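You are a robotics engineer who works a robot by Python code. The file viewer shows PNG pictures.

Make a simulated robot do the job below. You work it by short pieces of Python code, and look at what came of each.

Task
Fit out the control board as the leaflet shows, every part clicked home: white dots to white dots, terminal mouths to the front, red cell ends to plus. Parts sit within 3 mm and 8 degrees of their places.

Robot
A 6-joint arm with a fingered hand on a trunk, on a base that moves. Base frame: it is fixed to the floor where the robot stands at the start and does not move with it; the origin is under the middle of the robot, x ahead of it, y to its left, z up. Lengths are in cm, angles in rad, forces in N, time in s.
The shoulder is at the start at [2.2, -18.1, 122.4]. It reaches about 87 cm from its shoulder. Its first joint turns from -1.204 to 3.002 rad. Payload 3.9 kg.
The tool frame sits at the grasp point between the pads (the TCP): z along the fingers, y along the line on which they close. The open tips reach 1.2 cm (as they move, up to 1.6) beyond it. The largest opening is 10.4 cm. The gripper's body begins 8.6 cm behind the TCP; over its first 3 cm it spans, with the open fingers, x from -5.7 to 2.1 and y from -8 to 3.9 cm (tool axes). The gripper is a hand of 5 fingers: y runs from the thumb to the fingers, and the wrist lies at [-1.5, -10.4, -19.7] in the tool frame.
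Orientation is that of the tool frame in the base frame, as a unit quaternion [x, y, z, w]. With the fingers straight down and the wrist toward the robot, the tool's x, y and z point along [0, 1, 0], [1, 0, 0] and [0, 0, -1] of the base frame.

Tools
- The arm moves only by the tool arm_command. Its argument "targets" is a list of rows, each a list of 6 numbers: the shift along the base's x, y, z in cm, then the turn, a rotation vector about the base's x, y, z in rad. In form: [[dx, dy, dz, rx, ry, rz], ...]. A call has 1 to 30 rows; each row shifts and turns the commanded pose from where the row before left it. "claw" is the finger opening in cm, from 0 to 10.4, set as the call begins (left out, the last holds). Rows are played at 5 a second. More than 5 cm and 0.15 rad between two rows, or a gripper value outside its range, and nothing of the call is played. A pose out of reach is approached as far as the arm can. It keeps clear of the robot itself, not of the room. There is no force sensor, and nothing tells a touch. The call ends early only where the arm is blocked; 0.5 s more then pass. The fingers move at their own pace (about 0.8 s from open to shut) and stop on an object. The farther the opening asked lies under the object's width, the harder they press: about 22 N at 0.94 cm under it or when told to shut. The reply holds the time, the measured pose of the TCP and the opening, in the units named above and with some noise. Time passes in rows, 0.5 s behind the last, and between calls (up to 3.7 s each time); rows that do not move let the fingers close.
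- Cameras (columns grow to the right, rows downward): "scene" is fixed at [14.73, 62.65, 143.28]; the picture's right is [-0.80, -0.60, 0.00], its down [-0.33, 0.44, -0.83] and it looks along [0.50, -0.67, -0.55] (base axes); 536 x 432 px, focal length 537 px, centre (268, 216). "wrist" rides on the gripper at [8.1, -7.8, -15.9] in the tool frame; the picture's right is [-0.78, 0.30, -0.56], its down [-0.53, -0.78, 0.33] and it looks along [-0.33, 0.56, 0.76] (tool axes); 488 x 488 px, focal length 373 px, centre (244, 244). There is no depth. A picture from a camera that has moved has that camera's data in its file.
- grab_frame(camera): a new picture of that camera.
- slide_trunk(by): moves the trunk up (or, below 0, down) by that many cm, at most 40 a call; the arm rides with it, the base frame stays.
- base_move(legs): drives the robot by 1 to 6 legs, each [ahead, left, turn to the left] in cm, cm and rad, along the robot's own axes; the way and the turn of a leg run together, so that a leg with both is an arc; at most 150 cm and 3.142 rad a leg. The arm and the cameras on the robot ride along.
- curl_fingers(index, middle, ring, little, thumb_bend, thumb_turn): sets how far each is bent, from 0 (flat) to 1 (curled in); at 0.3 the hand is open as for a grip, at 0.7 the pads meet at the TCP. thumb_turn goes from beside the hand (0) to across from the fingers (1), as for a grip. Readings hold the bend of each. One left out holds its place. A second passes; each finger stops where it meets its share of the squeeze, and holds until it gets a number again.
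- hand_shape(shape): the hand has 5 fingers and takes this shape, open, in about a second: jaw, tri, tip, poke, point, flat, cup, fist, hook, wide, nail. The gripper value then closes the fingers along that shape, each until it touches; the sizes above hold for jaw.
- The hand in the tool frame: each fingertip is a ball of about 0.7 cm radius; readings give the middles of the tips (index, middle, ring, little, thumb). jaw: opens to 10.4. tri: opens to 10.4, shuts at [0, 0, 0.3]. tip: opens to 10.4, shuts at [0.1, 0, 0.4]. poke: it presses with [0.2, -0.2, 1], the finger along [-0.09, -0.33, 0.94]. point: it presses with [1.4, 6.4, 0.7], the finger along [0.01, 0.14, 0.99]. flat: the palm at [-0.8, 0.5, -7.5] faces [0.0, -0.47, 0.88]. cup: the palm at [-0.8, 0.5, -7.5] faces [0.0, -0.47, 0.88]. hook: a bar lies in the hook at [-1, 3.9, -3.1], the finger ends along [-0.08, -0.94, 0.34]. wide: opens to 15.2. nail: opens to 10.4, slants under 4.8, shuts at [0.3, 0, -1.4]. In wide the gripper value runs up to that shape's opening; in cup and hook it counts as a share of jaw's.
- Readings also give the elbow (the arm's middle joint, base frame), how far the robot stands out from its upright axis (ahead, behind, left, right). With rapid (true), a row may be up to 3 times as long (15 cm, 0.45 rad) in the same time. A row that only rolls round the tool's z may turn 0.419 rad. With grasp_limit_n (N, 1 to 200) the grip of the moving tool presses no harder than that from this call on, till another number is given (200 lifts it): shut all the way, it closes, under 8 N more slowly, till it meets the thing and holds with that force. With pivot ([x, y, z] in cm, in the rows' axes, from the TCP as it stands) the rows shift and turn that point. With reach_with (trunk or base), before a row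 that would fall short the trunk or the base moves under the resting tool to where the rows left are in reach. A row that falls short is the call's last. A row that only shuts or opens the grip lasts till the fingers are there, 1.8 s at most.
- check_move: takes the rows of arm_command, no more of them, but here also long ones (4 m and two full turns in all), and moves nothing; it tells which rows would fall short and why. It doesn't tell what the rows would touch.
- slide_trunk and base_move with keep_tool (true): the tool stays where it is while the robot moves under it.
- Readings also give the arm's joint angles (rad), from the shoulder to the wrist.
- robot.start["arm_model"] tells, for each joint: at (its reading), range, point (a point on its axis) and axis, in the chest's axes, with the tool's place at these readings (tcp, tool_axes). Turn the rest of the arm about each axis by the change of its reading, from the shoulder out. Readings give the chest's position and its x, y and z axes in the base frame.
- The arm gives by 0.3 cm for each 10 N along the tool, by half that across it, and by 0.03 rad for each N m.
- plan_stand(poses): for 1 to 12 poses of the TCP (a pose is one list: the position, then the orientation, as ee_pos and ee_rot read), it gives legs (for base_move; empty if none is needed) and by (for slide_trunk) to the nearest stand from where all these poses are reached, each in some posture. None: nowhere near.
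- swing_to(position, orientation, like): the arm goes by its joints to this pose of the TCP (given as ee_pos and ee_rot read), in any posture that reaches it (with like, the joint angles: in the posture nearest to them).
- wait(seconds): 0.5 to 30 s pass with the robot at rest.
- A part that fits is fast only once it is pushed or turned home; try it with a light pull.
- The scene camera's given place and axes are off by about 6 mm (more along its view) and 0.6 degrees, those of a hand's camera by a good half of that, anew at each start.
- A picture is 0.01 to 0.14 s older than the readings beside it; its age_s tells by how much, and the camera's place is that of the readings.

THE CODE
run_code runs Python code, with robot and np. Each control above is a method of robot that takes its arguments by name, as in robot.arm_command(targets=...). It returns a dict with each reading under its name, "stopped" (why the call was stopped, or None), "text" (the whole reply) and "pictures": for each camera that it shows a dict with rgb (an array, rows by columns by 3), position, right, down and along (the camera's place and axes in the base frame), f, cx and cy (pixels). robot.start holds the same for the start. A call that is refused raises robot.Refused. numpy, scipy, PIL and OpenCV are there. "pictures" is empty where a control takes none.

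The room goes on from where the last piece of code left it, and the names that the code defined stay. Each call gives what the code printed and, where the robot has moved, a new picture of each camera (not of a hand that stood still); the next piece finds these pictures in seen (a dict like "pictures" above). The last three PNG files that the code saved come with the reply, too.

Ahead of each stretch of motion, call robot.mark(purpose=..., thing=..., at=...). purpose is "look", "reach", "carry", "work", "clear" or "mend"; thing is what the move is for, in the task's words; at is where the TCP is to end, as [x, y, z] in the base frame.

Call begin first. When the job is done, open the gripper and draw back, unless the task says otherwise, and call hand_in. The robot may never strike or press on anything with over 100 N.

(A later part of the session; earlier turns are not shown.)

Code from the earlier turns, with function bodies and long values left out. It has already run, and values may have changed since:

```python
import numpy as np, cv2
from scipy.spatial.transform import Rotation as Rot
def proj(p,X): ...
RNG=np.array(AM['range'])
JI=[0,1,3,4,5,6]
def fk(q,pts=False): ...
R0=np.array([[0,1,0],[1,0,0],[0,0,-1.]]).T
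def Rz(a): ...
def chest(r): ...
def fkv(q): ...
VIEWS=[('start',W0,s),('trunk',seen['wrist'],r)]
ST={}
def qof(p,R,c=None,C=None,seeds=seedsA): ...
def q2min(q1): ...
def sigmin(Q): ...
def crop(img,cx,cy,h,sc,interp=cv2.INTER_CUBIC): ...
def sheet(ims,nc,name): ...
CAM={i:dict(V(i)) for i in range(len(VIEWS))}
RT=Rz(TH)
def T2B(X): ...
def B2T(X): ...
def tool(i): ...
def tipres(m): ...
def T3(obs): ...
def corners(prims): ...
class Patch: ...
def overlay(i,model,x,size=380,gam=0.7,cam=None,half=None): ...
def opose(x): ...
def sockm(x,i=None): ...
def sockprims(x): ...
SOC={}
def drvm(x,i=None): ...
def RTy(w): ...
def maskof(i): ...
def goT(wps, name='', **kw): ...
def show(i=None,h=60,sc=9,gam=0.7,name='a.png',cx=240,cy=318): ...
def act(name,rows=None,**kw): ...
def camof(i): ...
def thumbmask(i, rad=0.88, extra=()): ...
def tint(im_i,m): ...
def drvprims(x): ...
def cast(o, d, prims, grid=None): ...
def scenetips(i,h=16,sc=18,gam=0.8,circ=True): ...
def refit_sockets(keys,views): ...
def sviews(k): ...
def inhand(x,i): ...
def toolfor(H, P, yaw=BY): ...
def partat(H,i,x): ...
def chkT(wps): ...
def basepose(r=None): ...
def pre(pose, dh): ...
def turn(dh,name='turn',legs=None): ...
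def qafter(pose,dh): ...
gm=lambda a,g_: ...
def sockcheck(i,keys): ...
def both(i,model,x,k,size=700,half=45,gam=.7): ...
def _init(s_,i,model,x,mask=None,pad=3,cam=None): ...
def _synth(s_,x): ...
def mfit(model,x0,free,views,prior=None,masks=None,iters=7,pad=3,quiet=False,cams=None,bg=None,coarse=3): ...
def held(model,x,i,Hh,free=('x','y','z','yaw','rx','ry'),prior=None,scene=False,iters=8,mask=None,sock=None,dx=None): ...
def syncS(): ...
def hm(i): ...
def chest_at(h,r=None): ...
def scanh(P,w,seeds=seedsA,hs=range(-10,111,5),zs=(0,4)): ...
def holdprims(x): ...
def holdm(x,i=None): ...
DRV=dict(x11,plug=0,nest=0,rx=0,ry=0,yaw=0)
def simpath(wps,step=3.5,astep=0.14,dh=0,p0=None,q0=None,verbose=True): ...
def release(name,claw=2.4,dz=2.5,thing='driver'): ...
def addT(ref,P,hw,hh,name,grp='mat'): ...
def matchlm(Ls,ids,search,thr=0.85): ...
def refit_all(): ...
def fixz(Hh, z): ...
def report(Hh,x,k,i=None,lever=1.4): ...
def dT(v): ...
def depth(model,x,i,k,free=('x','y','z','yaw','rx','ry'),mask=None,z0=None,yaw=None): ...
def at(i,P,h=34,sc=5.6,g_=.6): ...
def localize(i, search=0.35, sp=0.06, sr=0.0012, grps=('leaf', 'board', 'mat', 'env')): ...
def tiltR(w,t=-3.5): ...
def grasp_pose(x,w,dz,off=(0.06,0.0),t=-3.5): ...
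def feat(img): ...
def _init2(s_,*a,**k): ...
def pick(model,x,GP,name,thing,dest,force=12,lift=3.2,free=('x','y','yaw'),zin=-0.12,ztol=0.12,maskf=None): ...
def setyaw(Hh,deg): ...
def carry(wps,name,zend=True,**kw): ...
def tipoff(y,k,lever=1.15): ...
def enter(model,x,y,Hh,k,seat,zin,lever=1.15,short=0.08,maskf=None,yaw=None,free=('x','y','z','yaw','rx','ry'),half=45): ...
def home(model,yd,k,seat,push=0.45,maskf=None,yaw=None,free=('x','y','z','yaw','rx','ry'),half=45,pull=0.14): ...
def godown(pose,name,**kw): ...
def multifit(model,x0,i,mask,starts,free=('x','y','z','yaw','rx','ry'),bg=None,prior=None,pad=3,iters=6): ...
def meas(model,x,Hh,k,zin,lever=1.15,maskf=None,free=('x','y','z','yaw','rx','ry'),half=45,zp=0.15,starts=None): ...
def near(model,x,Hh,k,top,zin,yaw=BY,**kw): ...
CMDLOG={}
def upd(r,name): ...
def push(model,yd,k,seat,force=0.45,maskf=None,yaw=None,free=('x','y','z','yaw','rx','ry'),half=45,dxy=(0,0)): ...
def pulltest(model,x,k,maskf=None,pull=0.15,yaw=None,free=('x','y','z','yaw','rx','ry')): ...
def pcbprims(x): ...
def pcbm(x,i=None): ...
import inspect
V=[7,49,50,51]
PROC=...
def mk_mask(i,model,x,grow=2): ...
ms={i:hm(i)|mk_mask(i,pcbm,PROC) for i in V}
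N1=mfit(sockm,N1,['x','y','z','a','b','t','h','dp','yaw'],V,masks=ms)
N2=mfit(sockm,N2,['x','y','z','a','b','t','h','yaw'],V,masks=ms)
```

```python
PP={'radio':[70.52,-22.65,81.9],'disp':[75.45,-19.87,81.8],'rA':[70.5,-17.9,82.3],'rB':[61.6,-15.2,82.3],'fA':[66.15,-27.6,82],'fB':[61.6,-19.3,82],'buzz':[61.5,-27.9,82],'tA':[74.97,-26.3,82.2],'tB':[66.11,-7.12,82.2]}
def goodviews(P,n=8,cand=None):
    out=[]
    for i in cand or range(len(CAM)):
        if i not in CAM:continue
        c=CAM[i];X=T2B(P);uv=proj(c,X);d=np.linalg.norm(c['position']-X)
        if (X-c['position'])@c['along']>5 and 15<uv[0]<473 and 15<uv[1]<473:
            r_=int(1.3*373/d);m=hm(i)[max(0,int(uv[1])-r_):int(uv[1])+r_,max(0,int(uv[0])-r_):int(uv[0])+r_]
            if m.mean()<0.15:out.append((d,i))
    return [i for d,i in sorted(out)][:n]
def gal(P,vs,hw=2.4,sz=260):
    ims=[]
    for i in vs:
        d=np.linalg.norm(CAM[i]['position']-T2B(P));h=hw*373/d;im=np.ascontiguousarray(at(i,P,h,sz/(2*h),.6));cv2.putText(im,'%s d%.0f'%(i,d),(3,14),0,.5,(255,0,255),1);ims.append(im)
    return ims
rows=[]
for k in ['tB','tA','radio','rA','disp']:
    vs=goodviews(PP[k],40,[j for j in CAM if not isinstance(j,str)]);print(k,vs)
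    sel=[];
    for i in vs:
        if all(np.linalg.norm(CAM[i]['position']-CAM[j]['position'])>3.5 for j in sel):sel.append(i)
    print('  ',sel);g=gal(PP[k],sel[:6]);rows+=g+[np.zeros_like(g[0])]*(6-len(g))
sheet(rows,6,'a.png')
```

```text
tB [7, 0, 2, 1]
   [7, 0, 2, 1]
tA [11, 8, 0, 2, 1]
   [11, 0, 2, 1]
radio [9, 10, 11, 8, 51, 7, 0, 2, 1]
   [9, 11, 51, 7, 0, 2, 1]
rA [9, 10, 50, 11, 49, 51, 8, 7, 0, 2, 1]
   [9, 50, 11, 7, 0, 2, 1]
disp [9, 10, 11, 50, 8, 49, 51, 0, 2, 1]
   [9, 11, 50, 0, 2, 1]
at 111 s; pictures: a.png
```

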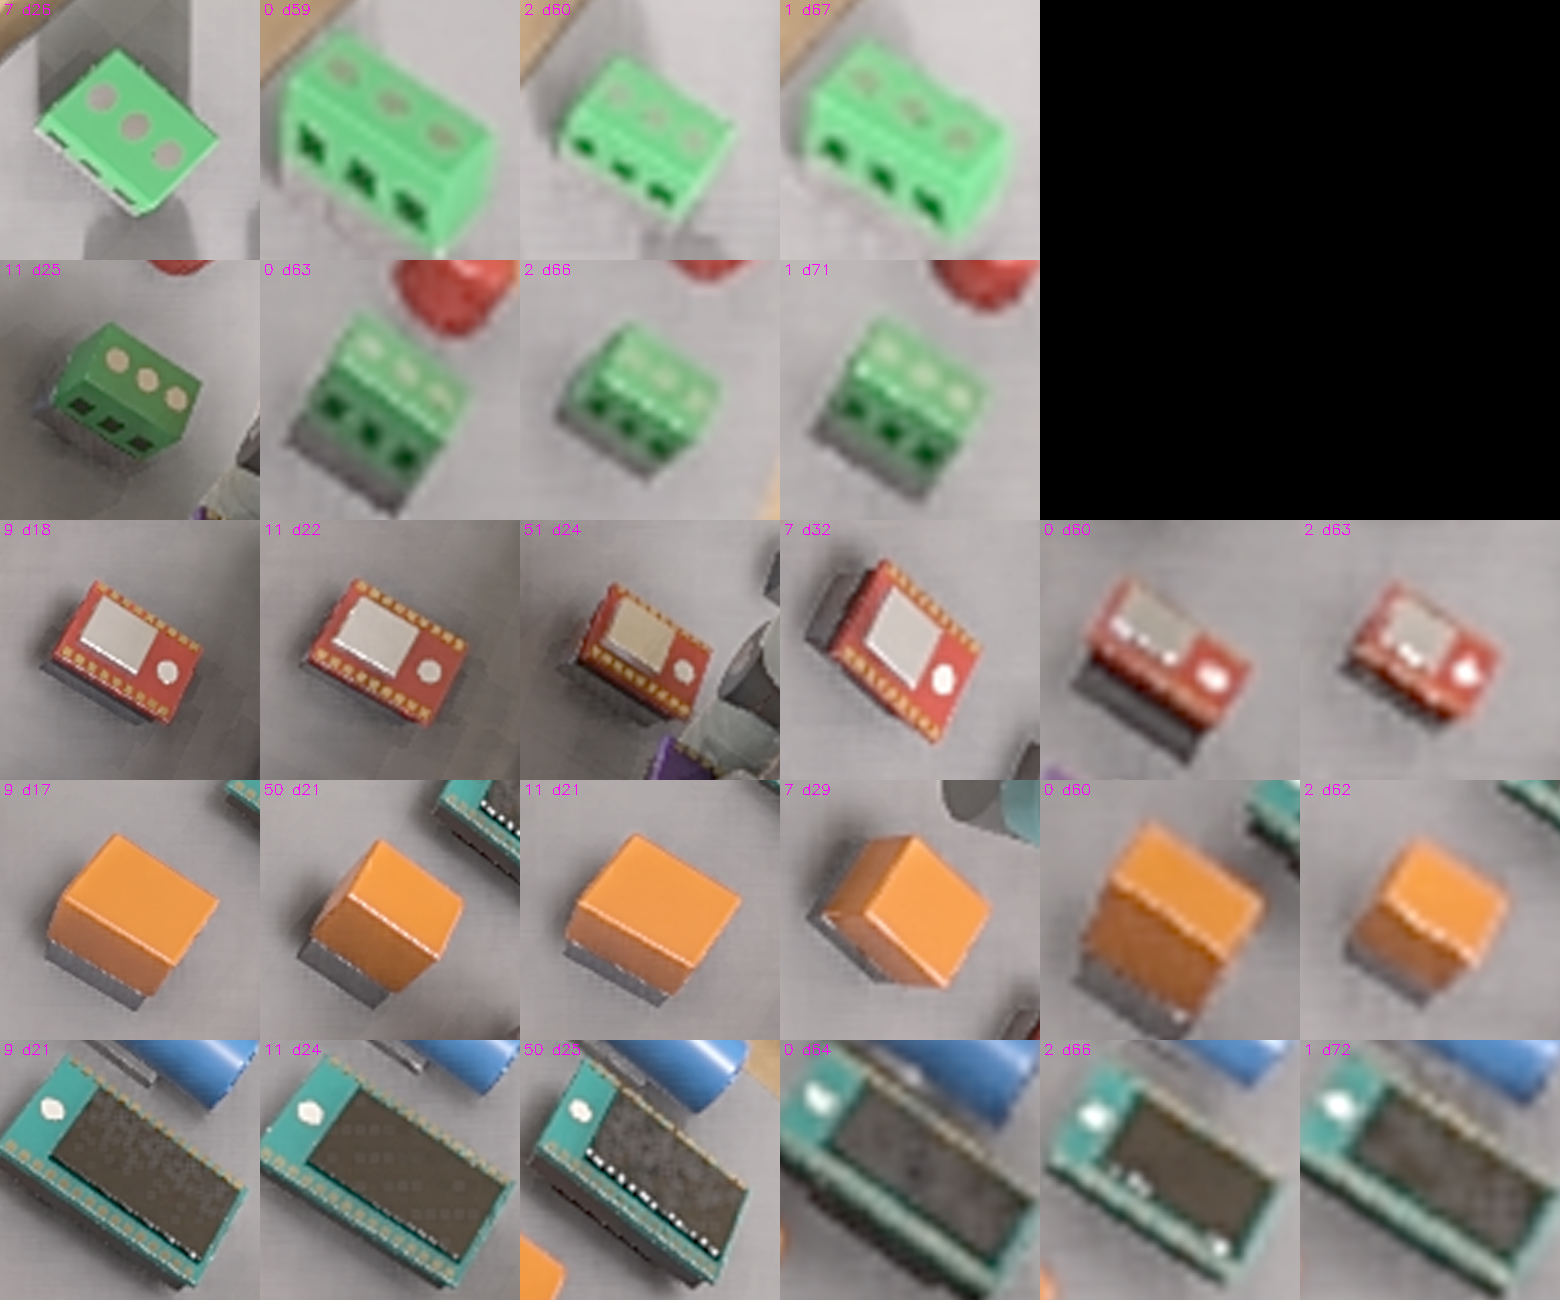

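```python
def nestp(x):return [('box',(-x['na'],-x['nb'],-x['nz']-x['nh']),(x['na'],x['nb'],-x['nz']),'nest')] if x.get('nest') else []
def boxprims(x):
    P=[('box',(-x['a'],-x['b'],-x['hb']),(x['a'],x['b'],0),'body')]
    if 'sp' in x:
        for k in(-1,0,1):
            P.append(('cyl',(x['sx'],k*x['sp']),x['sr'],0,0.02,2,'screw',1))
            P.append(('box',(-x['a']-.01,k*x['sp']-x['mw'],-x['mz']-x['mh']),(-x['a']+.05,k*x['sp']+x['mw'],-x['mz']+x['mh']),'mouth'))
    if x.get('plug'):P+=[('box',(-x['pa'],-x['pb'],-x['hb']-x['pl']),(x['pa'],x['pb'],-x['hb']),'plug')]
    if x.get('nest'):P+=[('box',(-x['na'],-x['nb'],-x['hb']-x['nh']),(x['na'],x['nb'],-x['hb']),'nest')]
    return P
def boxm(x,i=None):return (*opose(x),boxprims(x))
TA=dict(x=74.97,y=-26.3,z=82.75,yaw=0,rx=0,ry=0,a=.7,b=1.1,hb=1.5,sx=0,sp=.73,sr=.23,mw=.2,mh=.25,mz=.85,nest=1,na=.63,nb=1.08,nh=.73)
vs=[11,8,0,2,1];TA=mfit(boxm,TA,['x','y','z','yaw','a','b','hb','sx','sp','sr','mw','mh','mz'],vs,masks={i:hm(i) for i in vs})
TB=dict(TA,x=66.11,y=-7.12);vs2=[7,0,2,1];TB=mfit(boxm,TB,['x','y','z','yaw','a','b','sp'],vs2,masks={i:hm(i) for i in vs2})
RA=dict(x=70.5,y=-17.9,z=83.0,yaw=0,rx=0,ry=0,a=.8,b=1.0,hb=1.8,nest=1,na=.78,nb=.89,nh=.73)
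vs3=[9,50,11,7,0,2];RA=mfit(boxm,RA,['x','y','z','yaw','a','b','hb'],vs3,masks={i:hm(i) for i in vs3})
RADIO=dict(x=70.52,y=-22.65,z=81.92,yaw=180,rx=0,ry=0,a=.85,b=1.2,tp=.16,i=.11,hb=.73,dy=.78,dr=.22,ha=.5,hy=-.3,hl=.6,hh=.2,n=9,px=.73,nest=1,na=.57,nb=1.07,nz=.73,nh=.73)
vs4=[9,11,51,7];RADIO=mfit(pcbm,RADIO,['x','y','z','yaw','a','b','dy','hy','hl','ha','hh','px'],vs4,masks={i:hm(i) for i in vs4})
DISP=dict(x=75.45,y=-19.87,z=81.84,yaw=0,rx=0,ry=0,a=1.3,b=1.97,tp=.16,i=.11,hb=.73,dy=1.62,dr=.22,ha=.95,hy=-.35,hl=1.52,hh=.15,n=15,px=1.18,nest=1,na=.55,nb=1.15,nz=.73,nh=.6)
vs5=[9,11,50,0];DISP=mfit(pcbm,DISP,['x','y','z','yaw','a','b','dy','hy','hl','ha','hh','px','rx','ry'],vs5,masks={i:hm(i) for i in vs5})
sheet([overlay(i,boxm,TA,380,.6) for i in(11,0)]+[overlay(i,boxm,TB,380,.6) for i in(7,0)]+[overlay(i,boxm,RA,380,.6) for i in(9,50,7,0)]+[overlay(i,pcbm,RADIO,380,.6) for i in vs4]+[overlay(i,pcbm,DISP,380,.6) for i in vs5],4,'a.png')
```

```text
x=74.949 y=-26.324 z=82.753 yaw=0.318 a=0.655 b=1.032 hb=1.375 sx=0.021 sp=0.678 sr=0.245 mw=0.187 mh=0.335 mz=0.921 rms 7.5 [11, 8, 0, 2, 1]
x=66.103 y=-7.123 z=82.688 yaw=-0.457 a=0.660 b=1.081 sp=0.681 rms 9.1 [7, 0, 2, 1]
x=70.557 y=-17.992 z=82.779 yaw=-0.430 a=0.772 b=0.979 hb=1.513 rms 7.4 [9, 50, 11, 7, 0, 2]
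x=70.540 y=-22.693 z=81.919 yaw=179.570 a=0.806 b=1.195 dy=0.757 hy=-0.384 hl=0.602 ha=0.514 hh=0.211 px=0.727 rms 9.0 [9, 11, 51, 7]
x=75.525 y=-19.866 z=81.789 yaw=-0.313 a=1.214 b=1.991 dy=1.610 hy=-0.330 hl=1.512 ha=0.941 hh=0.177 px=1.153 rx=0.226 ry=-0.892 rms 9.1 [9, 11, 50, 0]
at 111 s; pictures: a.png
```

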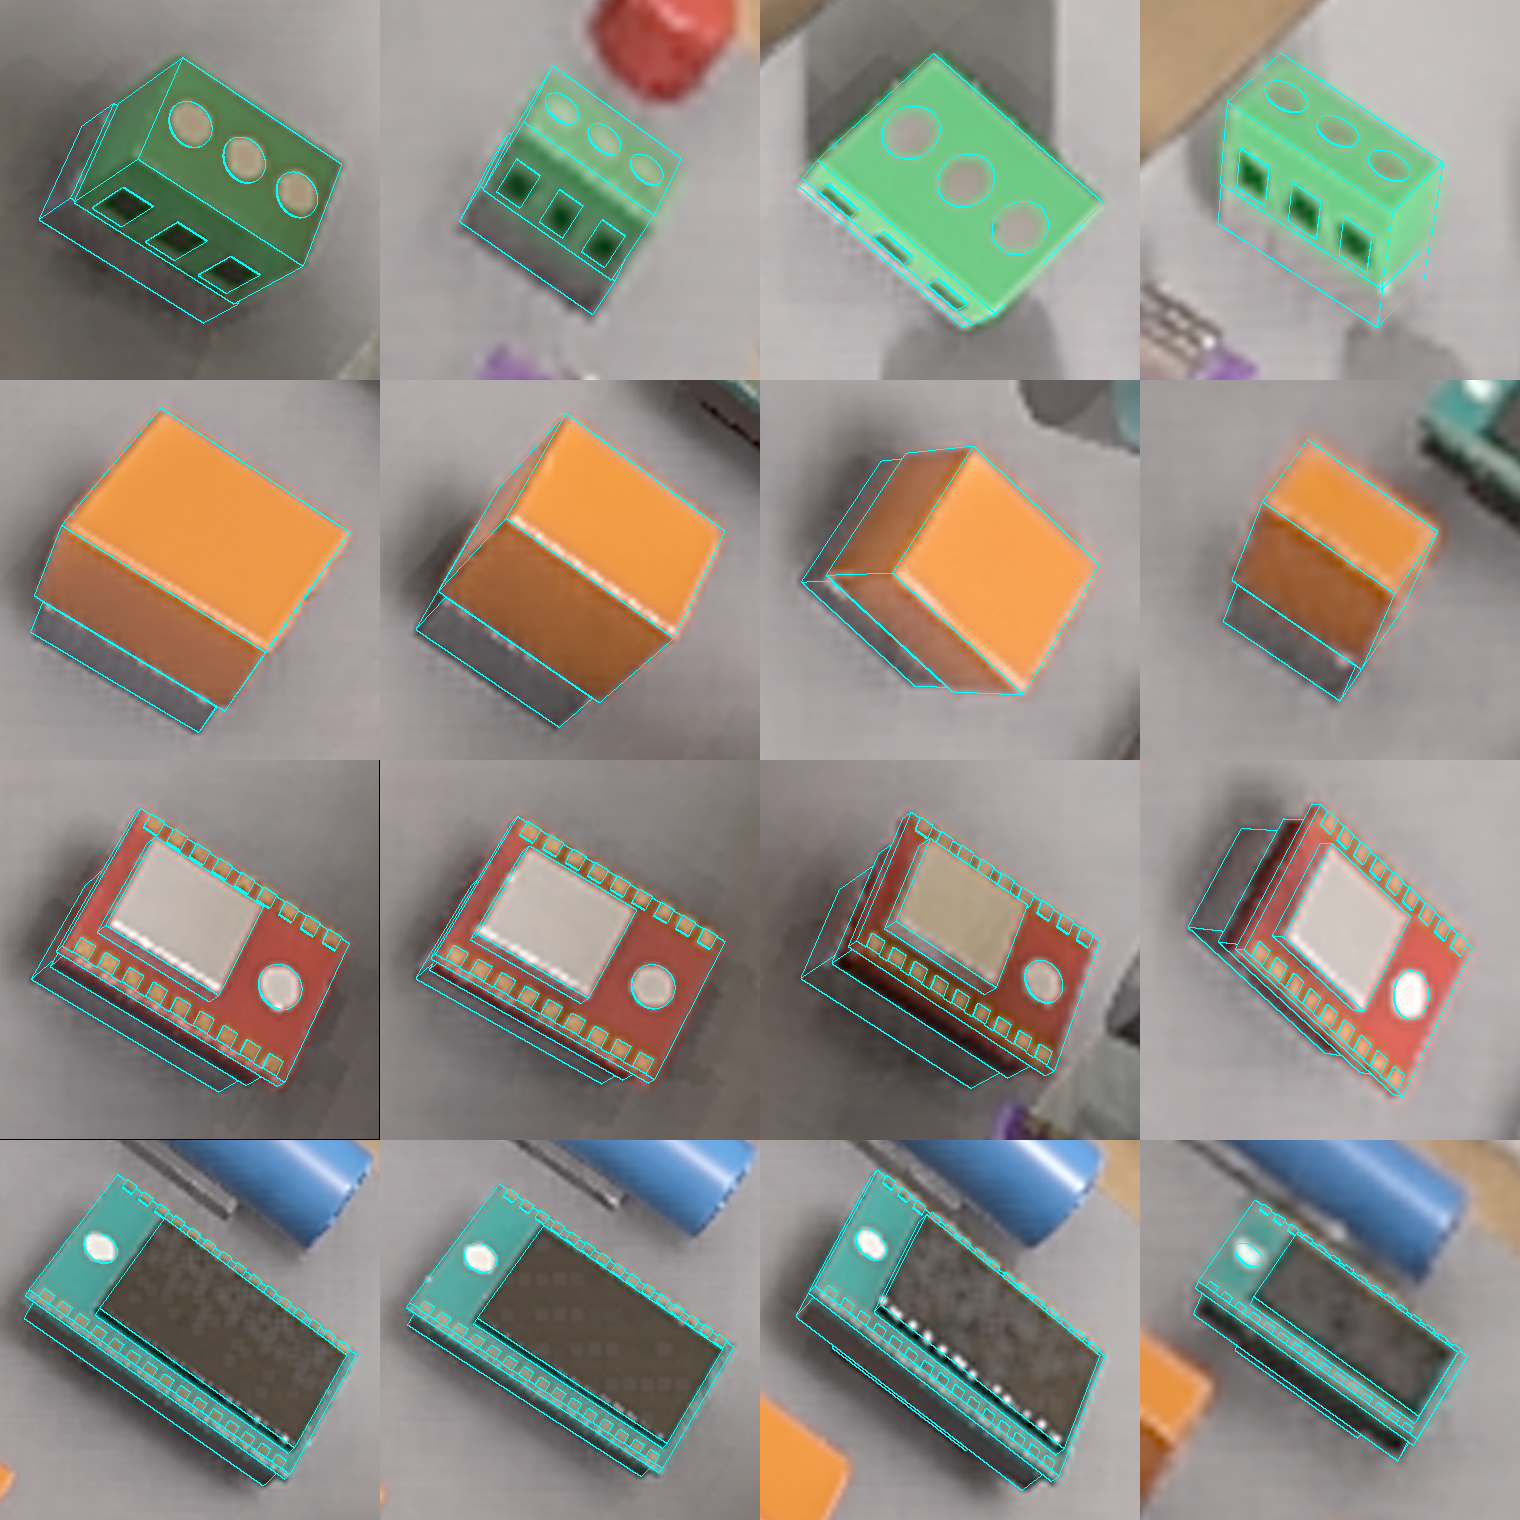

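```python
print([k for k in ST['r'].keys()])
for i in sorted(k for k in VIEWS if not isinstance(k,str)):
    r=VIEWS[i][2];f=np.array(r['fingertips']);print(i,VIEWS[i][0] if isinstance(VIEWS[i][0],str) else '',[r[k] for k in r if 'claw' in k or 'open' in k or 'width' in k],f[0],f[4],np.round(B2T(tool(i)[0]),2))
print(RNG,JI)
```

```text
['stopped', 'text', 'time_s', 'ee_pos', 'ee_rot', 'width', 'shape', 'bend', 'fingertips', 'joint angles', 'elbow', "joints allow a turn about the tool's z of", 'trunk travel left (down, up)', 'robot x, y, heading', 'stands out', 'chest position', 'chest axes', 'pictures']
Traceback (most recent call last):
  File "code117", line 3, in <module>
    for i in sorted(k for k in VIEWS if not isinstance(k,str)):
             ~~~~~~^^^^^^^^^^^^^^^^^^^^^^^^^^^^^^^^^^^^^^^^^^^
ValueError: The truth value of an array with more than one element is ambiguous. Use a.any() or a.all()
at 111 s; pictures: none, as the robot has not moved
```

```python
print(type(VIEWS),len(VIEWS))
for i in range(len(VIEWS)):
    r=VIEWS[i][2]
    if 'fingertips' not in r:continue
    f=np.array(r['fingertips']);print(i,VIEWS[i][0] if isinstance(VIEWS[i][0],str) else '',r['width'],f[0],f[4],np.round(B2T(tool(i)[0]),2))
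print(RNG,JI);print(ST['r']['text'])
```

```text
<class 'list'> 62
0 start 10.35 [0.59 5.85 0.34] [-0.08 -5.91  0.23] [ 33.83 -32.64 106.43]
1 trunk 10.35 [0.59 5.85 0.34] [-0.08 -5.91  0.23] [ 33.82 -32.55 118.28]
2 base1 10.35 [0.59 5.85 0.34] [-0.08 -5.91  0.23] [ 44.43 -20.24 118.41]
3 lookleft 10.37 [0.59 5.85 0.34] [-0.08 -5.91  0.23] [ 52.7    0.06 102.97]
4 lookleft2 10.37 [0.59 5.85 0.34] [-0.08 -5.91  0.23] [ 58.88   0.86 102.97]
5 turned 10.37 [0.59 5.85 0.34] [-0.08 -5.91  0.23] [ 58.3   21.68 102.94]
6 over board 3.2 [0.02 2.21 0.4 ] [ 0.02 -2.39  0.34] [66.85  7.18 93.07]
7 mat left 3.2 [0.02 2.21 0.4 ] [ 0.02 -2.39  0.34] [ 71.79 -12.47  91.98]
8 over dA 3.2 [0.02 2.21 0.4 ] [ 0.02 -2.39  0.34] [ 72.   -26.66  89.05]
9 at dA 3.2 [0.02 2.21 0.4 ] [ 0.02 -2.39  0.34] [ 70.57 -27.33  81.95]
10 grip dA 1.31 [0.21 1.06 0.4 ] [ 0.04 -1.41  0.16] [ 70.58 -27.33  81.98]
11 lift dA 1.05 [0.09 0.94 0.39] [ 0.04 -1.41  0.16] [ 70.48 -27.42  86.32]
12 carry dA 1.05 [0.09 0.94 0.39] [ 0.04 -1.41  0.16] [69.58  0.01 86.38]
13 turn 0.97 [0.09 0.94 0.39] [ 0.1  -1.48  0.3 ] [70.37 13.75 86.37]
14 hover d4 0.97 [0.09 0.94 0.39] [ 0.1  -1.48  0.3 ] [70.3  13.29 84.12]
15 insert d4 0.97 [0.09 0.94 0.39] [ 0.04 -1.29  0.18] [70.3  13.32 82.85]
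16 push d4 1.04 [0.09 0.94 0.39] [ 0.04 -1.29  0.18] [70.28 13.32 82.8 ]
17 pull d4 0.99 [0.09 0.94 0.39] [ 0.04 -1.29  0.18] [70.32 13.26 82.88]
18 pull2 d4 0.95 [0.09 0.94 0.39] [ 0.05 -1.39  0.22] [70.38 13.27 82.95]
19 clear d4 2.55 [0.03 2.02 0.4 ] [ 0.03 -1.93  0.28] [70.27 13.28 85.92]
20 over dC 2.98 [0.02 2.16 0.43] [ 0.05 -2.31  0.39] [ 61.79 -23.72  84.96]
21 at dC 2.98 [0.02 2.16 0.43] [ 0.05 -2.31  0.39] [ 61.51 -23.62  82.24]
22 lift dC 1.27 [0.1  1.03 0.36] [-0.02 -1.4   0.19] [ 61.58 -23.34  85.07]
23 hover d3 1.27 [0.1  1.03 0.36] [ 0.1  -1.48  0.17] [70.26 16.87 84.91]
24 near d3 1.27 [0.1  1.03 0.36] [ 0.1  -1.48  0.17] [70.29 16.72 84.09]
25 enter d3 1.26 [0.13 1.18 0.37] [ 0.1  -1.48  0.17] [70.33 16.77 83.31]
26 slide d3 1.24 [0.13 1.18 0.37] [ 0.05 -1.46  0.21] [70.28 16.89 83.05]
27 push d3 1.24 [0.13 1.18 0.37] [ 0.15 -1.36  0.23] [70.25 16.87 82.8 ]
28 pull d3 1.17 [0.13 1.18 0.37] [ 0.09 -1.44  0.19] [70.28 16.94 83.25]
29 repush d3 0.97 [0.06 0.98 0.32] [ 0.08 -1.22  0.16] [70.31 16.82 82.81]
30 pull d3 0.89 [0.06 0.98 0.32] [ 0.2  -1.28  0.24] [70.35 16.76 82.92]
31 pull2 d3 0.89 [0.1  0.92 0.39] [ 0.3  -1.44  0.21] [70.39 16.8  83.38]
32 repush2 d3 0.89 [0.07 1.02 0.33] [ 0.06 -1.21  0.25] [70.31 16.84 82.8 ]
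33 pull d3 0.88 [0.07 1.02 0.33] [ 0.15 -1.2   0.17] [70.25 16.81 82.88]
34 clear d3 2.29 [0.03 2.11 0.39] [-0.05 -2.    0.29] [70.29 16.79 85.55]
35 over dD 2.54 [0.06 2.17 0.41] [ 0.01 -2.27  0.28] [61.52 -6.93 84.44]
36 at dD 2.54 [0.06 2.17 0.41] [ 0.01 -2.27  0.28] [61.75 -6.96 82.07]
37 lift dD 0.94 [0.19 1.07 0.33] [ 0.01 -1.25  0.32] [61.71 -7.19 85.2 ]
38 over d2 1.01 [0.19 1.07 0.33] [ 0.1  -1.33  0.29] [70.26 20.99 84.73]
39 near d2 1.01 [0.19 1.07 0.33] [ 0.1  -1.33  0.29] [70.37 20.6  83.73]
40 enter d2 1.03 [0.07 1.1  0.43] [ 0.08 -1.33  0.13] [70.21 20.68 82.97]
41 home d2 1.04 [0.07 1.1  0.43] [ 0.05 -1.37  0.25] [70.24 20.63 83.03]
42 push d2 1.06 [0.08 1.01 0.42] [ 0.06 -1.25  0.23] [70.26 20.72 82.91]
43 regrip open 2.1 [-0.04  1.81  0.4 ] [ 0.23 -1.9   0.28] [70.3  20.69 83.53]
44 push d2 1.27 [0.1  1.22 0.44] [-0.07 -1.52  0.17] [70.32 20.7  83.56]
45 pull d2 0.99 [0.03 0.88 0.39] [ 0.03 -0.96  0.23] [70.22 20.73 83.99]
46 pull d2 0.61 [0.03 0.88 0.39] [ 0.13 -0.99  0.15] [70.25 20.66 84.11]
47 clear d2 2.37 [-0.05  1.97  0.39] [ 0.01 -2.16  0.35] [70.15 20.73 86.96]
48 turn 2.37 [-0.05  1.97  0.39] [ 0.01 -2.16  0.35] [70.39  0.52 86.92]
49 over dB 2.53 [0.09 2.12 0.46] [ 0.01 -2.19  0.37] [ 66.09 -23.13  84.54]
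50 at dB 2.53 [0.09 2.12 0.46] [ 0.01 -2.19  0.37] [ 66.02 -23.1   82.2 ]
51 lift dB 1.28 [0.12 1.17 0.42] [ 0.03 -1.38  0.18] [ 66.05 -23.1   85.33]
52 carry dB 1.28 [0.12 1.17 0.42] [ 0.12 -1.27  0.17] [69.78 -5.5  86.32]
53 turn 1.17 [0.12 1.17 0.42] [ 0.06 -1.32  0.31] [70.27 23.76 86.34]
54 near d1 1.17 [0.12 1.17 0.42] [ 0.06 -1.32  0.31] [70.21 24.67 83.83]
55 enter d1 1.16 [0.03 1.08 0.4 ] [ 0.06 -1.32  0.31] [70.38 24.41 83.38]
56 slide d1 1.13 [0.03 1.08 0.4 ] [ 0.06 -1.32  0.31] [70.33 24.42 83.02]
57 push d1 1.13 [0.03 1.08 0.4 ] [-0.02 -1.31  0.24] [70.31 24.5  82.86]
58 pull d1 1.12 [0.03 1.08 0.4 ] [-0.02 -1.31  0.24] [70.31 24.47 83.1 ]
59 regrip open 1.98 [0.03 1.73 0.44] [ 0.1  -1.69  0.35] [70.23 24.28 84.15]
60 press d1 0.7 [0.18 0.75 0.42] [ 0.04 -1.15  0.19] [70.43 24.27 83.9 ]
61 pull d1 0.58 [0.18 0.75 0.42] [ 0.1  -1.21  0.24] [70.41 24.23 84.08]
[[-1.152  2.967]
 [-0.401  2.566]
 [ 0.     0.   ]
 [ 0.035  2.513]
 [-2.862  2.862]
 [-2.007  2.007]
 [-3.002  3.002]] [0, 1, 3, 4, 5, 6]
time_s: 110.7
ee_pos: [67.55, 31.5, 84.04]
ee_rot: [0.674, 0.739, 0.022, 0.018]
width: 0.58
shape: tip
bend: [0.68, 1.0, 1.0, 1.0, 0.66, 1.0]
fingertips: [[0.18, 0.75, 0.42], [-0.96, -0.35, -5.79], [-2.48, -0.53, -6.55], [-3.7, -0.59, -7.01], [0.1, -1.21, 0.24]]
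joint angles: [0.15, 0.033, 0.0, 1.445, -0.532, -1.148, 0.969]
elbow: [33.71, 7.27, 102.42]
joints allow a turn about the tool's z of: [1.92, -2.967]
trunk travel left (down, up): [-44.9, 0.8]
robot x, y, heading: [12.93, 11.42, 0.948]
stands out: [51.9, 31.5, 28.4, 38.1]
chest position: [11.58, 9.06, 134.47]
chest axes: [[0.5839, 0.8118, -0.0017], [-0.8118, 0.5839, 0.0027], [0.0032, -0.0001, 1.0]]
at 111 s; pictures: none, as the robot has not moved
```

```python
print({k:np.round([SOC[k][j] for j in('a','b','t')],3).tolist() for k in SOC if 'a' in SOC[k]})
for i in range(14,62):
    if i in CMDLOG:
        p=tool(i)[0];r=VIEWS[i][2];print(i,VIEWS[i][0],'z %.2f'%p[2],'err',np.round(RT.T@(p-CMDLOG[i][0]),2),'w',r['width'],'rd z %.2f'%r['ee_pos'][2])
ims=[]
for i in(15,16,18,27,30,33,42,57,58,46,61,60):
    im=np.ascontiguousarray(gm(crop(CAM[i]['rgb'],245,318,42,4.6),.55));cv2.putText(im,'%d %s'%(i,VIEWS[i][0]),(3,16),0,.6,(255,0,255),2);ims.append(im)
sheet(ims,4,'a.png')
```

```text
{'d1': [0.447, 0.702, 0.311], 'd2': [0.447, 0.7, 0.312], 'd3': [0.443, 0.695, 0.319], 'd4': [0.449, 0.706, 0.305], 'proc': [0.495, 1.79, 0.324], 'r1': [0.506, 0.609, 0.295], 'r2': [0.501, 0.609, 0.305], 'f1': [0.171, 0.711, 0.32], 'f2': [0.176, 0.719, 0.313], 'disp': [0.596, 1.198, 0.322], 'buzz': [0.244, 0.447, 0.312], 't1': [0.349, 0.802, 0.312], 't2': [0.352, 0.804, 0.301], 'radio': [0.29, 0.79, 0.319]}
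55 enter d1 z 83.38 err [-0.18  0.25  0.74] w 1.16 rd z 83.30
56 slide d1 z 83.02 err [-0.15  0.2   0.36] w 1.13 rd z 83.00
57 push d1 z 82.86 err [-0.16  0.25  0.84] w 1.13 rd z 82.82
58 pull d1 z 83.10 err [-0.16  0.23  0.26] w 1.12 rd z 82.94
59 regrip open z 84.15 err [-0.27  0.24  0.39] w 1.98 rd z 84.10
60 press d1 z 83.90 err [-0.11  0.23  0.91] w 0.7 rd z 83.88
61 pull d1 z 84.08 err [-0.14  0.19  0.14] w 0.58 rd z 84.04
at 111 s; pictures: a.png
```

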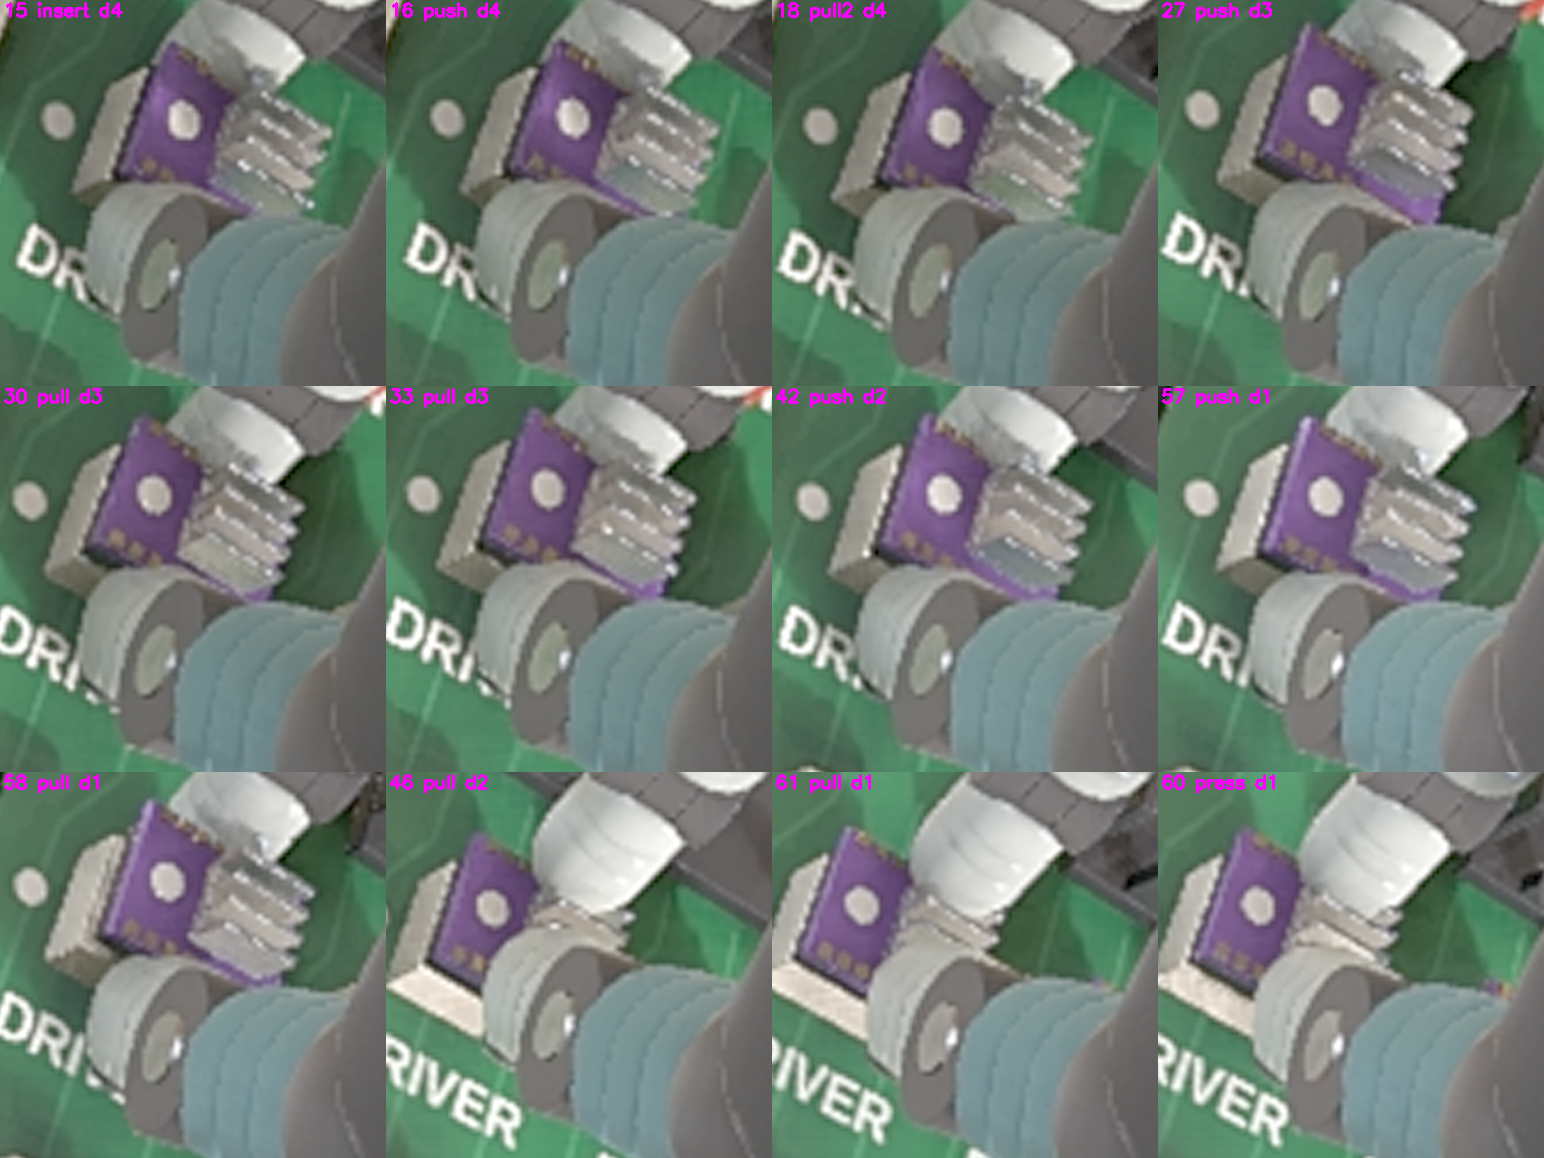

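```python
def tilt2(w,t=0,u=0):
    # t: tilt about the tool's x line (as tiltR); u: tilt about the pinch line
    return RT@Rz(np.radians(w))@Rot.from_rotvec([np.radians(u),0,0]).as_matrix()@Rot.from_rotvec([0,np.radians(t),0]).as_matrix()@R0
def qinfo(P,R,h,q0=None):
    c,C=chest_at(np.radians(h));q=qof(T2B(P),R,c,C)
    if q is None:return None
    lim=np.minimum(q-RNG[:,0],RNG[:,1]-q)[JI]
    return np.round(q[JI],2).tolist(),'lim %.2f (j%d)'%(lim.min(),JI[lim.argmin()]),'body %.2f'%(q[1]-q2min(q[0])),'sig %.2f'%sigmin(q[None])[0]
for h in(36,40,44):
    for u in(-6,0,6):
        print(h,u,'place',qinfo([70.28,7.44,82.9],tilt2(-90,-1.5,u),h),qinfo([70.28,7.44,86],tilt2(-90,-1.5,u),h)[1:])
    print(h,'pick',qinfo([68.4,-12.25,81.8],tilt2(-67.4,-1.5,0),h))
    print(h,'radio',qinfo([70.54,-22.7,81.8],tilt2(-90,-1.5,0),h),qinfo([70.26,1.74,82.9],tilt2(90,-1.5,0),h))
print(qinfo([70.3,12.83,84.7],tilt2(0,-3.3),54.3),qinfo([70.3,16.6,84.7],tilt2(0,-3.3),54.3))
print([ (k,round(SOC[k]['x'],3),round(SOC[k]['y'],3)) for k in('d1','d2','d3','d4')])
```

```text
Traceback (most recent call last):
  File "code30", line 5, in qof
    ok,Q=feas(np.array([C.T@(np.array(p,float)-c)]),np.array([C.T@R]),seeds);return Q[0] if ok[0] else None
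         ~~~~^^^^^^^^^^^^^^^^^^^^^^^^^^^^^^^^^^^^^^^^^^^^^^^^^^^^^^^^^^^^^^^
  File "code7", line 31, in feas
    q,e=ikv(Pc[idx],Rc[idx],np.tile(sd,(len(idx),1)))
        ~~~^^^^^^^^^^^^^^^^^^^^^^^^^^^^^^^^^^^^^^^^^^
  File "code7", line 16, in ikv
    pc,Rc,P,A=fkv(q)
              ~~~^^^
  File "code7", line 12, in fkv
    return R@TCP0+t,R@TA,np.stack(P,1),np.stack(A,1)
                    ~^~~
ValueError: matmul: Input operand 1 does not have enough dimensions (has 0, gufunc core with signature (n?,k),(k,m?)->(n?,m?) requires 1)
at 111 s; pictures: none, as the robot has not moved
```

```python
TERMA,TERMB,RELA=TA,TB,RA
import types
used={}
def walk(co,nm):
    for n in co.co_names:used.setdefault(n,set()).add(nm)
    for c in co.co_consts:
        if isinstance(c,types.CodeType):walk(c,nm)
for n,f in list(globals().items()):
    if isinstance(f,types.FunctionType) and f.__globals__ is globals():walk(f.__code__,n)
for n,f in Patch.__dict__.items():
    if isinstance(f,types.FunctionType):walk(f.__code__,'Patch.'+n)
for n in['TA','TB','RA','V','N1','N2','PP','P','DISP','RADIO','PROC','names','ims','ms','rows','vs','sel','g','h','c','d','uv','im','f','r','p','k','i','w','n','u','gal','goodviews','boxm','boxprims','nestp','tilt2','qinfo','mk_mask','os','walk','used','types']:
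    if n in used:print(n,used[n])
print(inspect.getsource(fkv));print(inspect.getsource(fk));print(robot.start['arm_model'])
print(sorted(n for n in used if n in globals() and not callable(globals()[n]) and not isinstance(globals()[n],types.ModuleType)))
```

```text
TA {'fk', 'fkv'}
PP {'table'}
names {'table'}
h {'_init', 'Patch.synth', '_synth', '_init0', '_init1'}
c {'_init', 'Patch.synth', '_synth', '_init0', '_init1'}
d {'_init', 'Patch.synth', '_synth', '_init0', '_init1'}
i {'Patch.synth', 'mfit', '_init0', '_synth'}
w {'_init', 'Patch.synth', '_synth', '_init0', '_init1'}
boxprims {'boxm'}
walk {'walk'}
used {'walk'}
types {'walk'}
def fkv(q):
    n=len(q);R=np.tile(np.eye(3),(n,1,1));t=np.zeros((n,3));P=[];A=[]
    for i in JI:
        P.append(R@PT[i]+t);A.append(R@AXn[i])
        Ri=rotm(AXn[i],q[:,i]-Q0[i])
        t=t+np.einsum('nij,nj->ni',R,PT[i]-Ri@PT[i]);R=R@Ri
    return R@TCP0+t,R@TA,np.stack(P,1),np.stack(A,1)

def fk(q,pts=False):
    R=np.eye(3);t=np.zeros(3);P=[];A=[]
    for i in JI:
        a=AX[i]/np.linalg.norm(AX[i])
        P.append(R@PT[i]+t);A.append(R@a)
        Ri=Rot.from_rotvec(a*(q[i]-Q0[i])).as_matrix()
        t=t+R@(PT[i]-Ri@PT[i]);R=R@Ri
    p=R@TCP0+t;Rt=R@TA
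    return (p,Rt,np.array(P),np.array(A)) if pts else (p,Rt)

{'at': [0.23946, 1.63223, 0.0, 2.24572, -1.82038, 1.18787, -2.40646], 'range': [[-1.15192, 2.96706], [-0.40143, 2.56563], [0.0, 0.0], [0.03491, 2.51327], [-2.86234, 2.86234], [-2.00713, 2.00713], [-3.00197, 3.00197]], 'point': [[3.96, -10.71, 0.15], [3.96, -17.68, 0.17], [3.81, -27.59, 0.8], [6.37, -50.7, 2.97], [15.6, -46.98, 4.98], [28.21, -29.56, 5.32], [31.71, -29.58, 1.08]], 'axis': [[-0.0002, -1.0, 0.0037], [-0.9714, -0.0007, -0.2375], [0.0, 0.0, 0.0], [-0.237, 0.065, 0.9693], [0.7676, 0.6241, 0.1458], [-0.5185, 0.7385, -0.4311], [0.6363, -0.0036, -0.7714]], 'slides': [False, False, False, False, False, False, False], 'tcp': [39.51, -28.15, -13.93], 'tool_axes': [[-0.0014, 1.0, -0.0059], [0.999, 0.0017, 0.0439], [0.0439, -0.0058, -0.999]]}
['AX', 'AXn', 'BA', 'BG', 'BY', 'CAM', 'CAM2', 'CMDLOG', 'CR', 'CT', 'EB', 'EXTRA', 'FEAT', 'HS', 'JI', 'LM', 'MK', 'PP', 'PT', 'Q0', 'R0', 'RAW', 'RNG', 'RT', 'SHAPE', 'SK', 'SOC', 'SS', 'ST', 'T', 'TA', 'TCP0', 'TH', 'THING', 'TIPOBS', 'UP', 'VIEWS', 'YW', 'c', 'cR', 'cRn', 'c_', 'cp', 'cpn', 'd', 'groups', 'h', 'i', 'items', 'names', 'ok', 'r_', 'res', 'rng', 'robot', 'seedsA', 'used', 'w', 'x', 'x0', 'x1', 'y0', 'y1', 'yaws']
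at 111 s; pictures: none, as the robot has not moved
```

```python
TA=Rot.from_matrix(np.array(robot.start['arm_model']['tool_axes']).T).as_matrix()
c_0,C_0=chest(ST['r']);p_,R_=fk(np.array(ST['r']['joint angles']));print(c_0+C_0@p_,ST['r']['ee_pos'],np.degrees(Rot.from_matrix((C_0@R_).T@Rot.from_quat(ST['r']['ee_rot']).as_matrix()).as_rotvec()))
for h in(36,40,44):
    for u in(-6,0,6):
        print(h,u,'place',qinfo([70.28,7.44,82.9],tilt2(-90,-1.5,u),h),(qinfo([70.28,7.44,86],tilt2(-90,-1.5,u),h) or [0])[1:])
    print(h,'pick',qinfo([68.4,-12.25,81.8],tilt2(-67.4,-1.5,0),h))
    print(h,'radio',qinfo([70.54,-22.7,81.8],tilt2(-90,-1.5,0),h),qinfo([70.26,1.74,82.9],tilt2(90,-1.5,0),h))
print(qinfo([70.3,12.83,84.7],tilt2(0,-3.3),54.3),qinfo([70.3,16.6,84.7],tilt2(0,-3.3),54.3))
print([ (k,round(SOC[k]['x'],3),round(SOC[k]['y'],3)) for k in('d1','d2','d3','d4')])
```

```text
[67.273 31.608 84.281] [67.55, 31.5, 84.04] [0.251 0.215 0.01 ]
36 -6 place ([0.67, -0.04, 0.64, -0.55, -1.75, 2.11], 'lim 0.26 (j5)', 'body 0.13', 'sig 0.20') ('lim 0.15 (j5)', 'body 0.12', 'sig 0.26')
36 0 place ([0.58, -0.06, 0.78, -0.61, -1.73, 2.15], 'lim 0.28 (j5)', 'body 0.11', 'sig 0.25') ('lim 0.18 (j5)', 'body 0.11', 'sig 0.30')
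36 6 place ([0.5, -0.07, 0.88, -0.67, -1.69, 2.2], 'lim 0.32 (j5)', 'body 0.09', 'sig 0.29') ('lim 0.23 (j5)', 'body 0.09', 'sig 0.34')
36 pick ([0.06, 0.31, 1.41, -0.36, -1.54, 1.69], 'lim 0.47 (j5)', 'body 0.34', 'sig 0.42')
36 radio ([0.16, 0.5, 1.15, -0.12, -1.6, 1.95], 'lim 0.41 (j5)', 'body 0.59', 'sig 0.31') ([0.25, 0.54, 1.31, 1.15, -1.35, -1.24], 'lim 0.66 (j5)', 'body 0.67', 'sig 0.30')
40 -6 place ([0.6, 0.02, 0.76, -0.49, -1.8, 2.1], 'lim 0.20 (j5)', 'body 0.19', 'sig 0.24') ('lim 0.10 (j5)', 'body 0.19', 'sig 0.29')
40 0 place ([0.52, 0.01, 0.88, -0.55, -1.78, 2.15], 'lim 0.23 (j5)', 'body 0.17', 'sig 0.29') ('lim 0.14 (j5)', 'body 0.17', 'sig 0.33')
40 6 place ([0.45, -0.01, 0.97, -0.61, -1.74, 2.2], 'lim 0.27 (j5)', 'body 0.15', 'sig 0.32') ('lim 0.19 (j5)', 'body 0.15', 'sig 0.36')
40 pick ([-0.03, 0.39, 1.47, -0.27, -1.57, 1.77], 'lim 0.43 (j5)', 'body 0.38', 'sig 0.41')
40 radio ([0.05, 0.59, 1.23, -0.01, -1.62, 2.03], 'lim 0.38 (j5)', 'body 0.61', 'sig 0.30') ([0.14, 0.64, 1.37, 1.26, -1.27, -1.2], 'lim 0.74 (j5)', 'body 0.73', 'sig 0.30')
44 -6 place ([0.53, 0.09, 0.87, -0.43, -1.85, 2.11], 'lim 0.15 (j5)', 'body 0.25', 'sig 0.27') ('lim 0.05 (j5)', 'body 0.26', 'sig 0.32')
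44 0 place ([0.46, 0.07, 0.97, -0.49, -1.82, 2.16], 'lim 0.18 (j5)', 'body 0.23', 'sig 0.31') ('lim 0.09 (j5)', 'body 0.24', 'sig 0.35')
44 6 place ([0.4, 0.05, 1.05, -0.55, -1.78, 2.22], 'lim 0.23 (j5)', 'body 0.21', 'sig 0.35') ('lim 0.14 (j5)', 'body 0.22', 'sig 0.38')
44 pick ([-0.12, 0.47, 1.53, -0.17, -1.6, 1.86], 'lim 0.41 (j5)', 'body 0.46', 'sig 0.38')
44 radio ([-0.07, 0.68, 1.3, 0.13, -1.63, 2.12], 'lim 0.38 (j5)', 'body 0.66', 'sig 0.29') ([0.03, 0.75, 1.42, 1.37, -1.17, -1.16], 'lim 0.84 (j5)', 'body 0.76', 'sig 0.29')
([-0.12, 0.3, 1.72, -0.28, -1.16, 1.0], 'lim 0.70 (j1)', 'body 0.28', 'sig 0.43') ([-0.03, 0.2, 1.65, -0.36, -1.17, 0.96], 'lim 0.60 (j1)', 'body 0.19', 'sig 0.43')
[('d1', np.float64(70.376), np.float64(24.528)), ('d2', np.float64(70.356), np.float64(20.73)), ('d3', np.float64(70.335), np.float64(16.924)), ('d4', np.float64(70.323), np.float64(13.135))]
at 111 s; pictures: none, as the robot has not moved
```

```python
r=release('clear d1',claw=2.4,dz=1.5)
print('err',RT.T@(ST['p']-ST['cp']))
Rw=tilt2(0,-3.3)
x3,y3=SOC['d3']['x'],SOC['d3']['y']+DRV['hy']
robot.mark(purpose='work',thing='driver',at=T2B([x3,y3,84.6]).tolist())
r=goT([([x3,y3+1.2,85.6],Rw),([x3,y3,85.3],Rw),([x3,y3,85.0],Rw)],'over d3',claw=0.0,step=2.2,grasp_limit_n=15)
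ST['ez']=ST['p'][2]-ST['cp'][2];print('err',RT.T@(ST['p']-ST['cp']),r['fingertips'])
show()
```

```text
loc [2, 8, 0, 0] med 0.08 out 1 [-0.016 -0.008  0.023]
clear d1 #62 t 112.4 T-tcp [70.247 24.346 85.816] err [-0.3    0.305  0.377] rot [ 0.23 -3.41 -0.78] w 2.34 idx [0.05 1.86 0.42] th [-0.05 -1.96  0.31] stop None
err [-0.3    0.305  0.377]
  loc [7, 11, 0, 0] med 0.05 out 1 [ 0.05   0.011 -0.091]
over d3 #63 t 113.9 T-tcp [70.248 16.62  84.958] err [-0.387  0.32   0.335] rot [-0.3  -3.18 -0.19] w 0.0 idx [0.17 0.32 0.4 ] th [-0.12 -0.85  0.45] stop None
err [-0.387  0.32   0.335] [[0.17, 0.32, 0.4], [-0.81, -0.44, -5.02], [-2.5, -0.68, -5.86], [-3.62, -0.74, -6.34], [-0.12, -0.85, 0.45]]
at 115 s; pictures: scene, wrist, a.png
```

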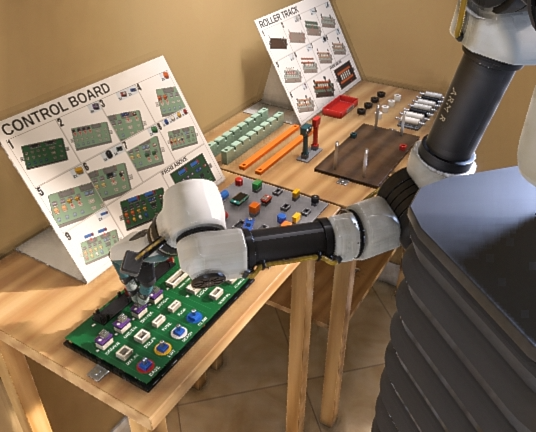

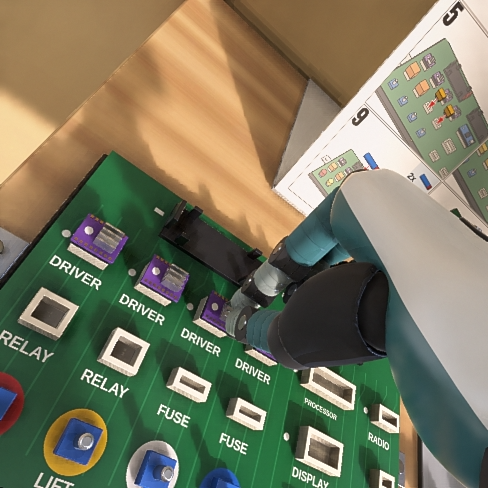

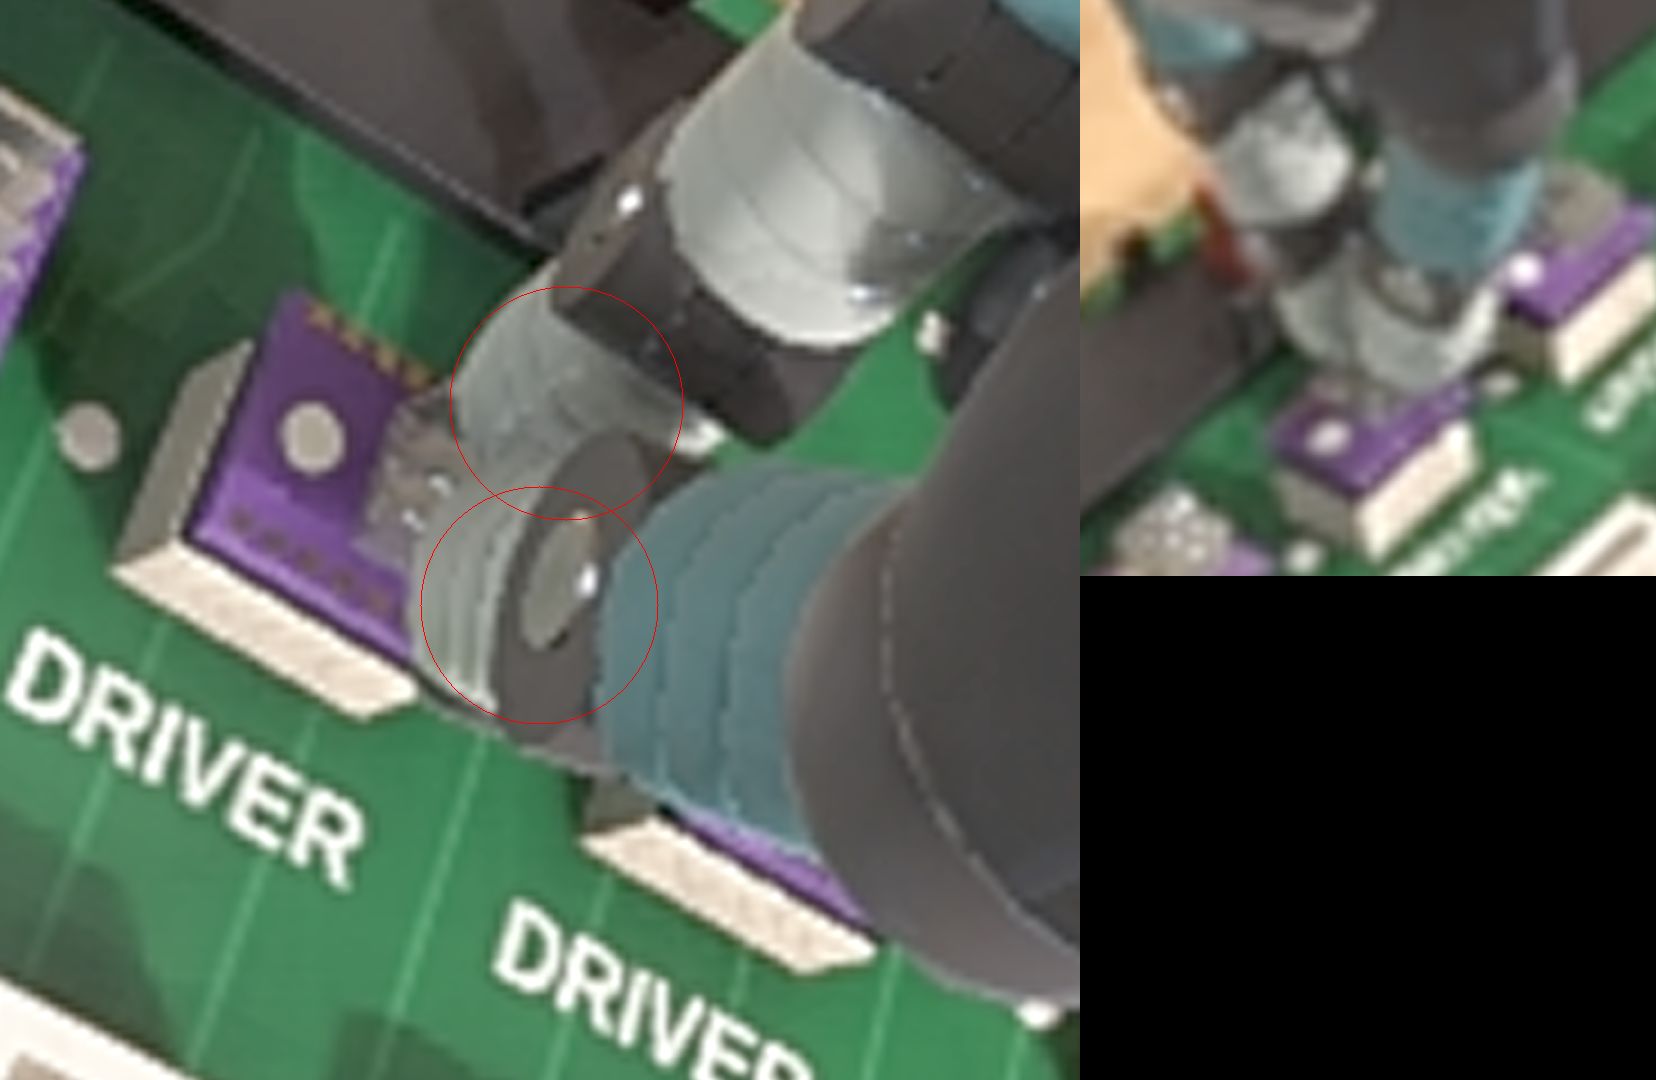

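```python
r=act('press d3',[dT([0.3,0,-0.12]),dT([0,0,-0.42]),dT([0,0,-0.42])])
print('force %.0f'%((ST['p'][2]-ST['cp'][2]-ST['ez'])/0.03),r['fingertips'])
show()
```

```text
loc [5, 10, 0, 0] med 0.05 out 1 [-0.011 -0.059  0.071]
press d3 #64 t 118.1 T-tcp [70.557 16.553 84.79 ] err [-0.378  0.252  1.127] rot [-0.09 -3.41 -0.15] w 0.0 idx [0.23 0.38 0.45] th [ 0.02 -0.75  0.46] stop None
force 26 [[0.23, 0.38, 0.45], [-0.9, -0.42, -4.76], [-2.51, -0.7, -5.63], [-3.66, -0.75, -6.15], [0.02, -0.75, 0.46]]
at 118 s; pictures: scene, wrist, a.png
```

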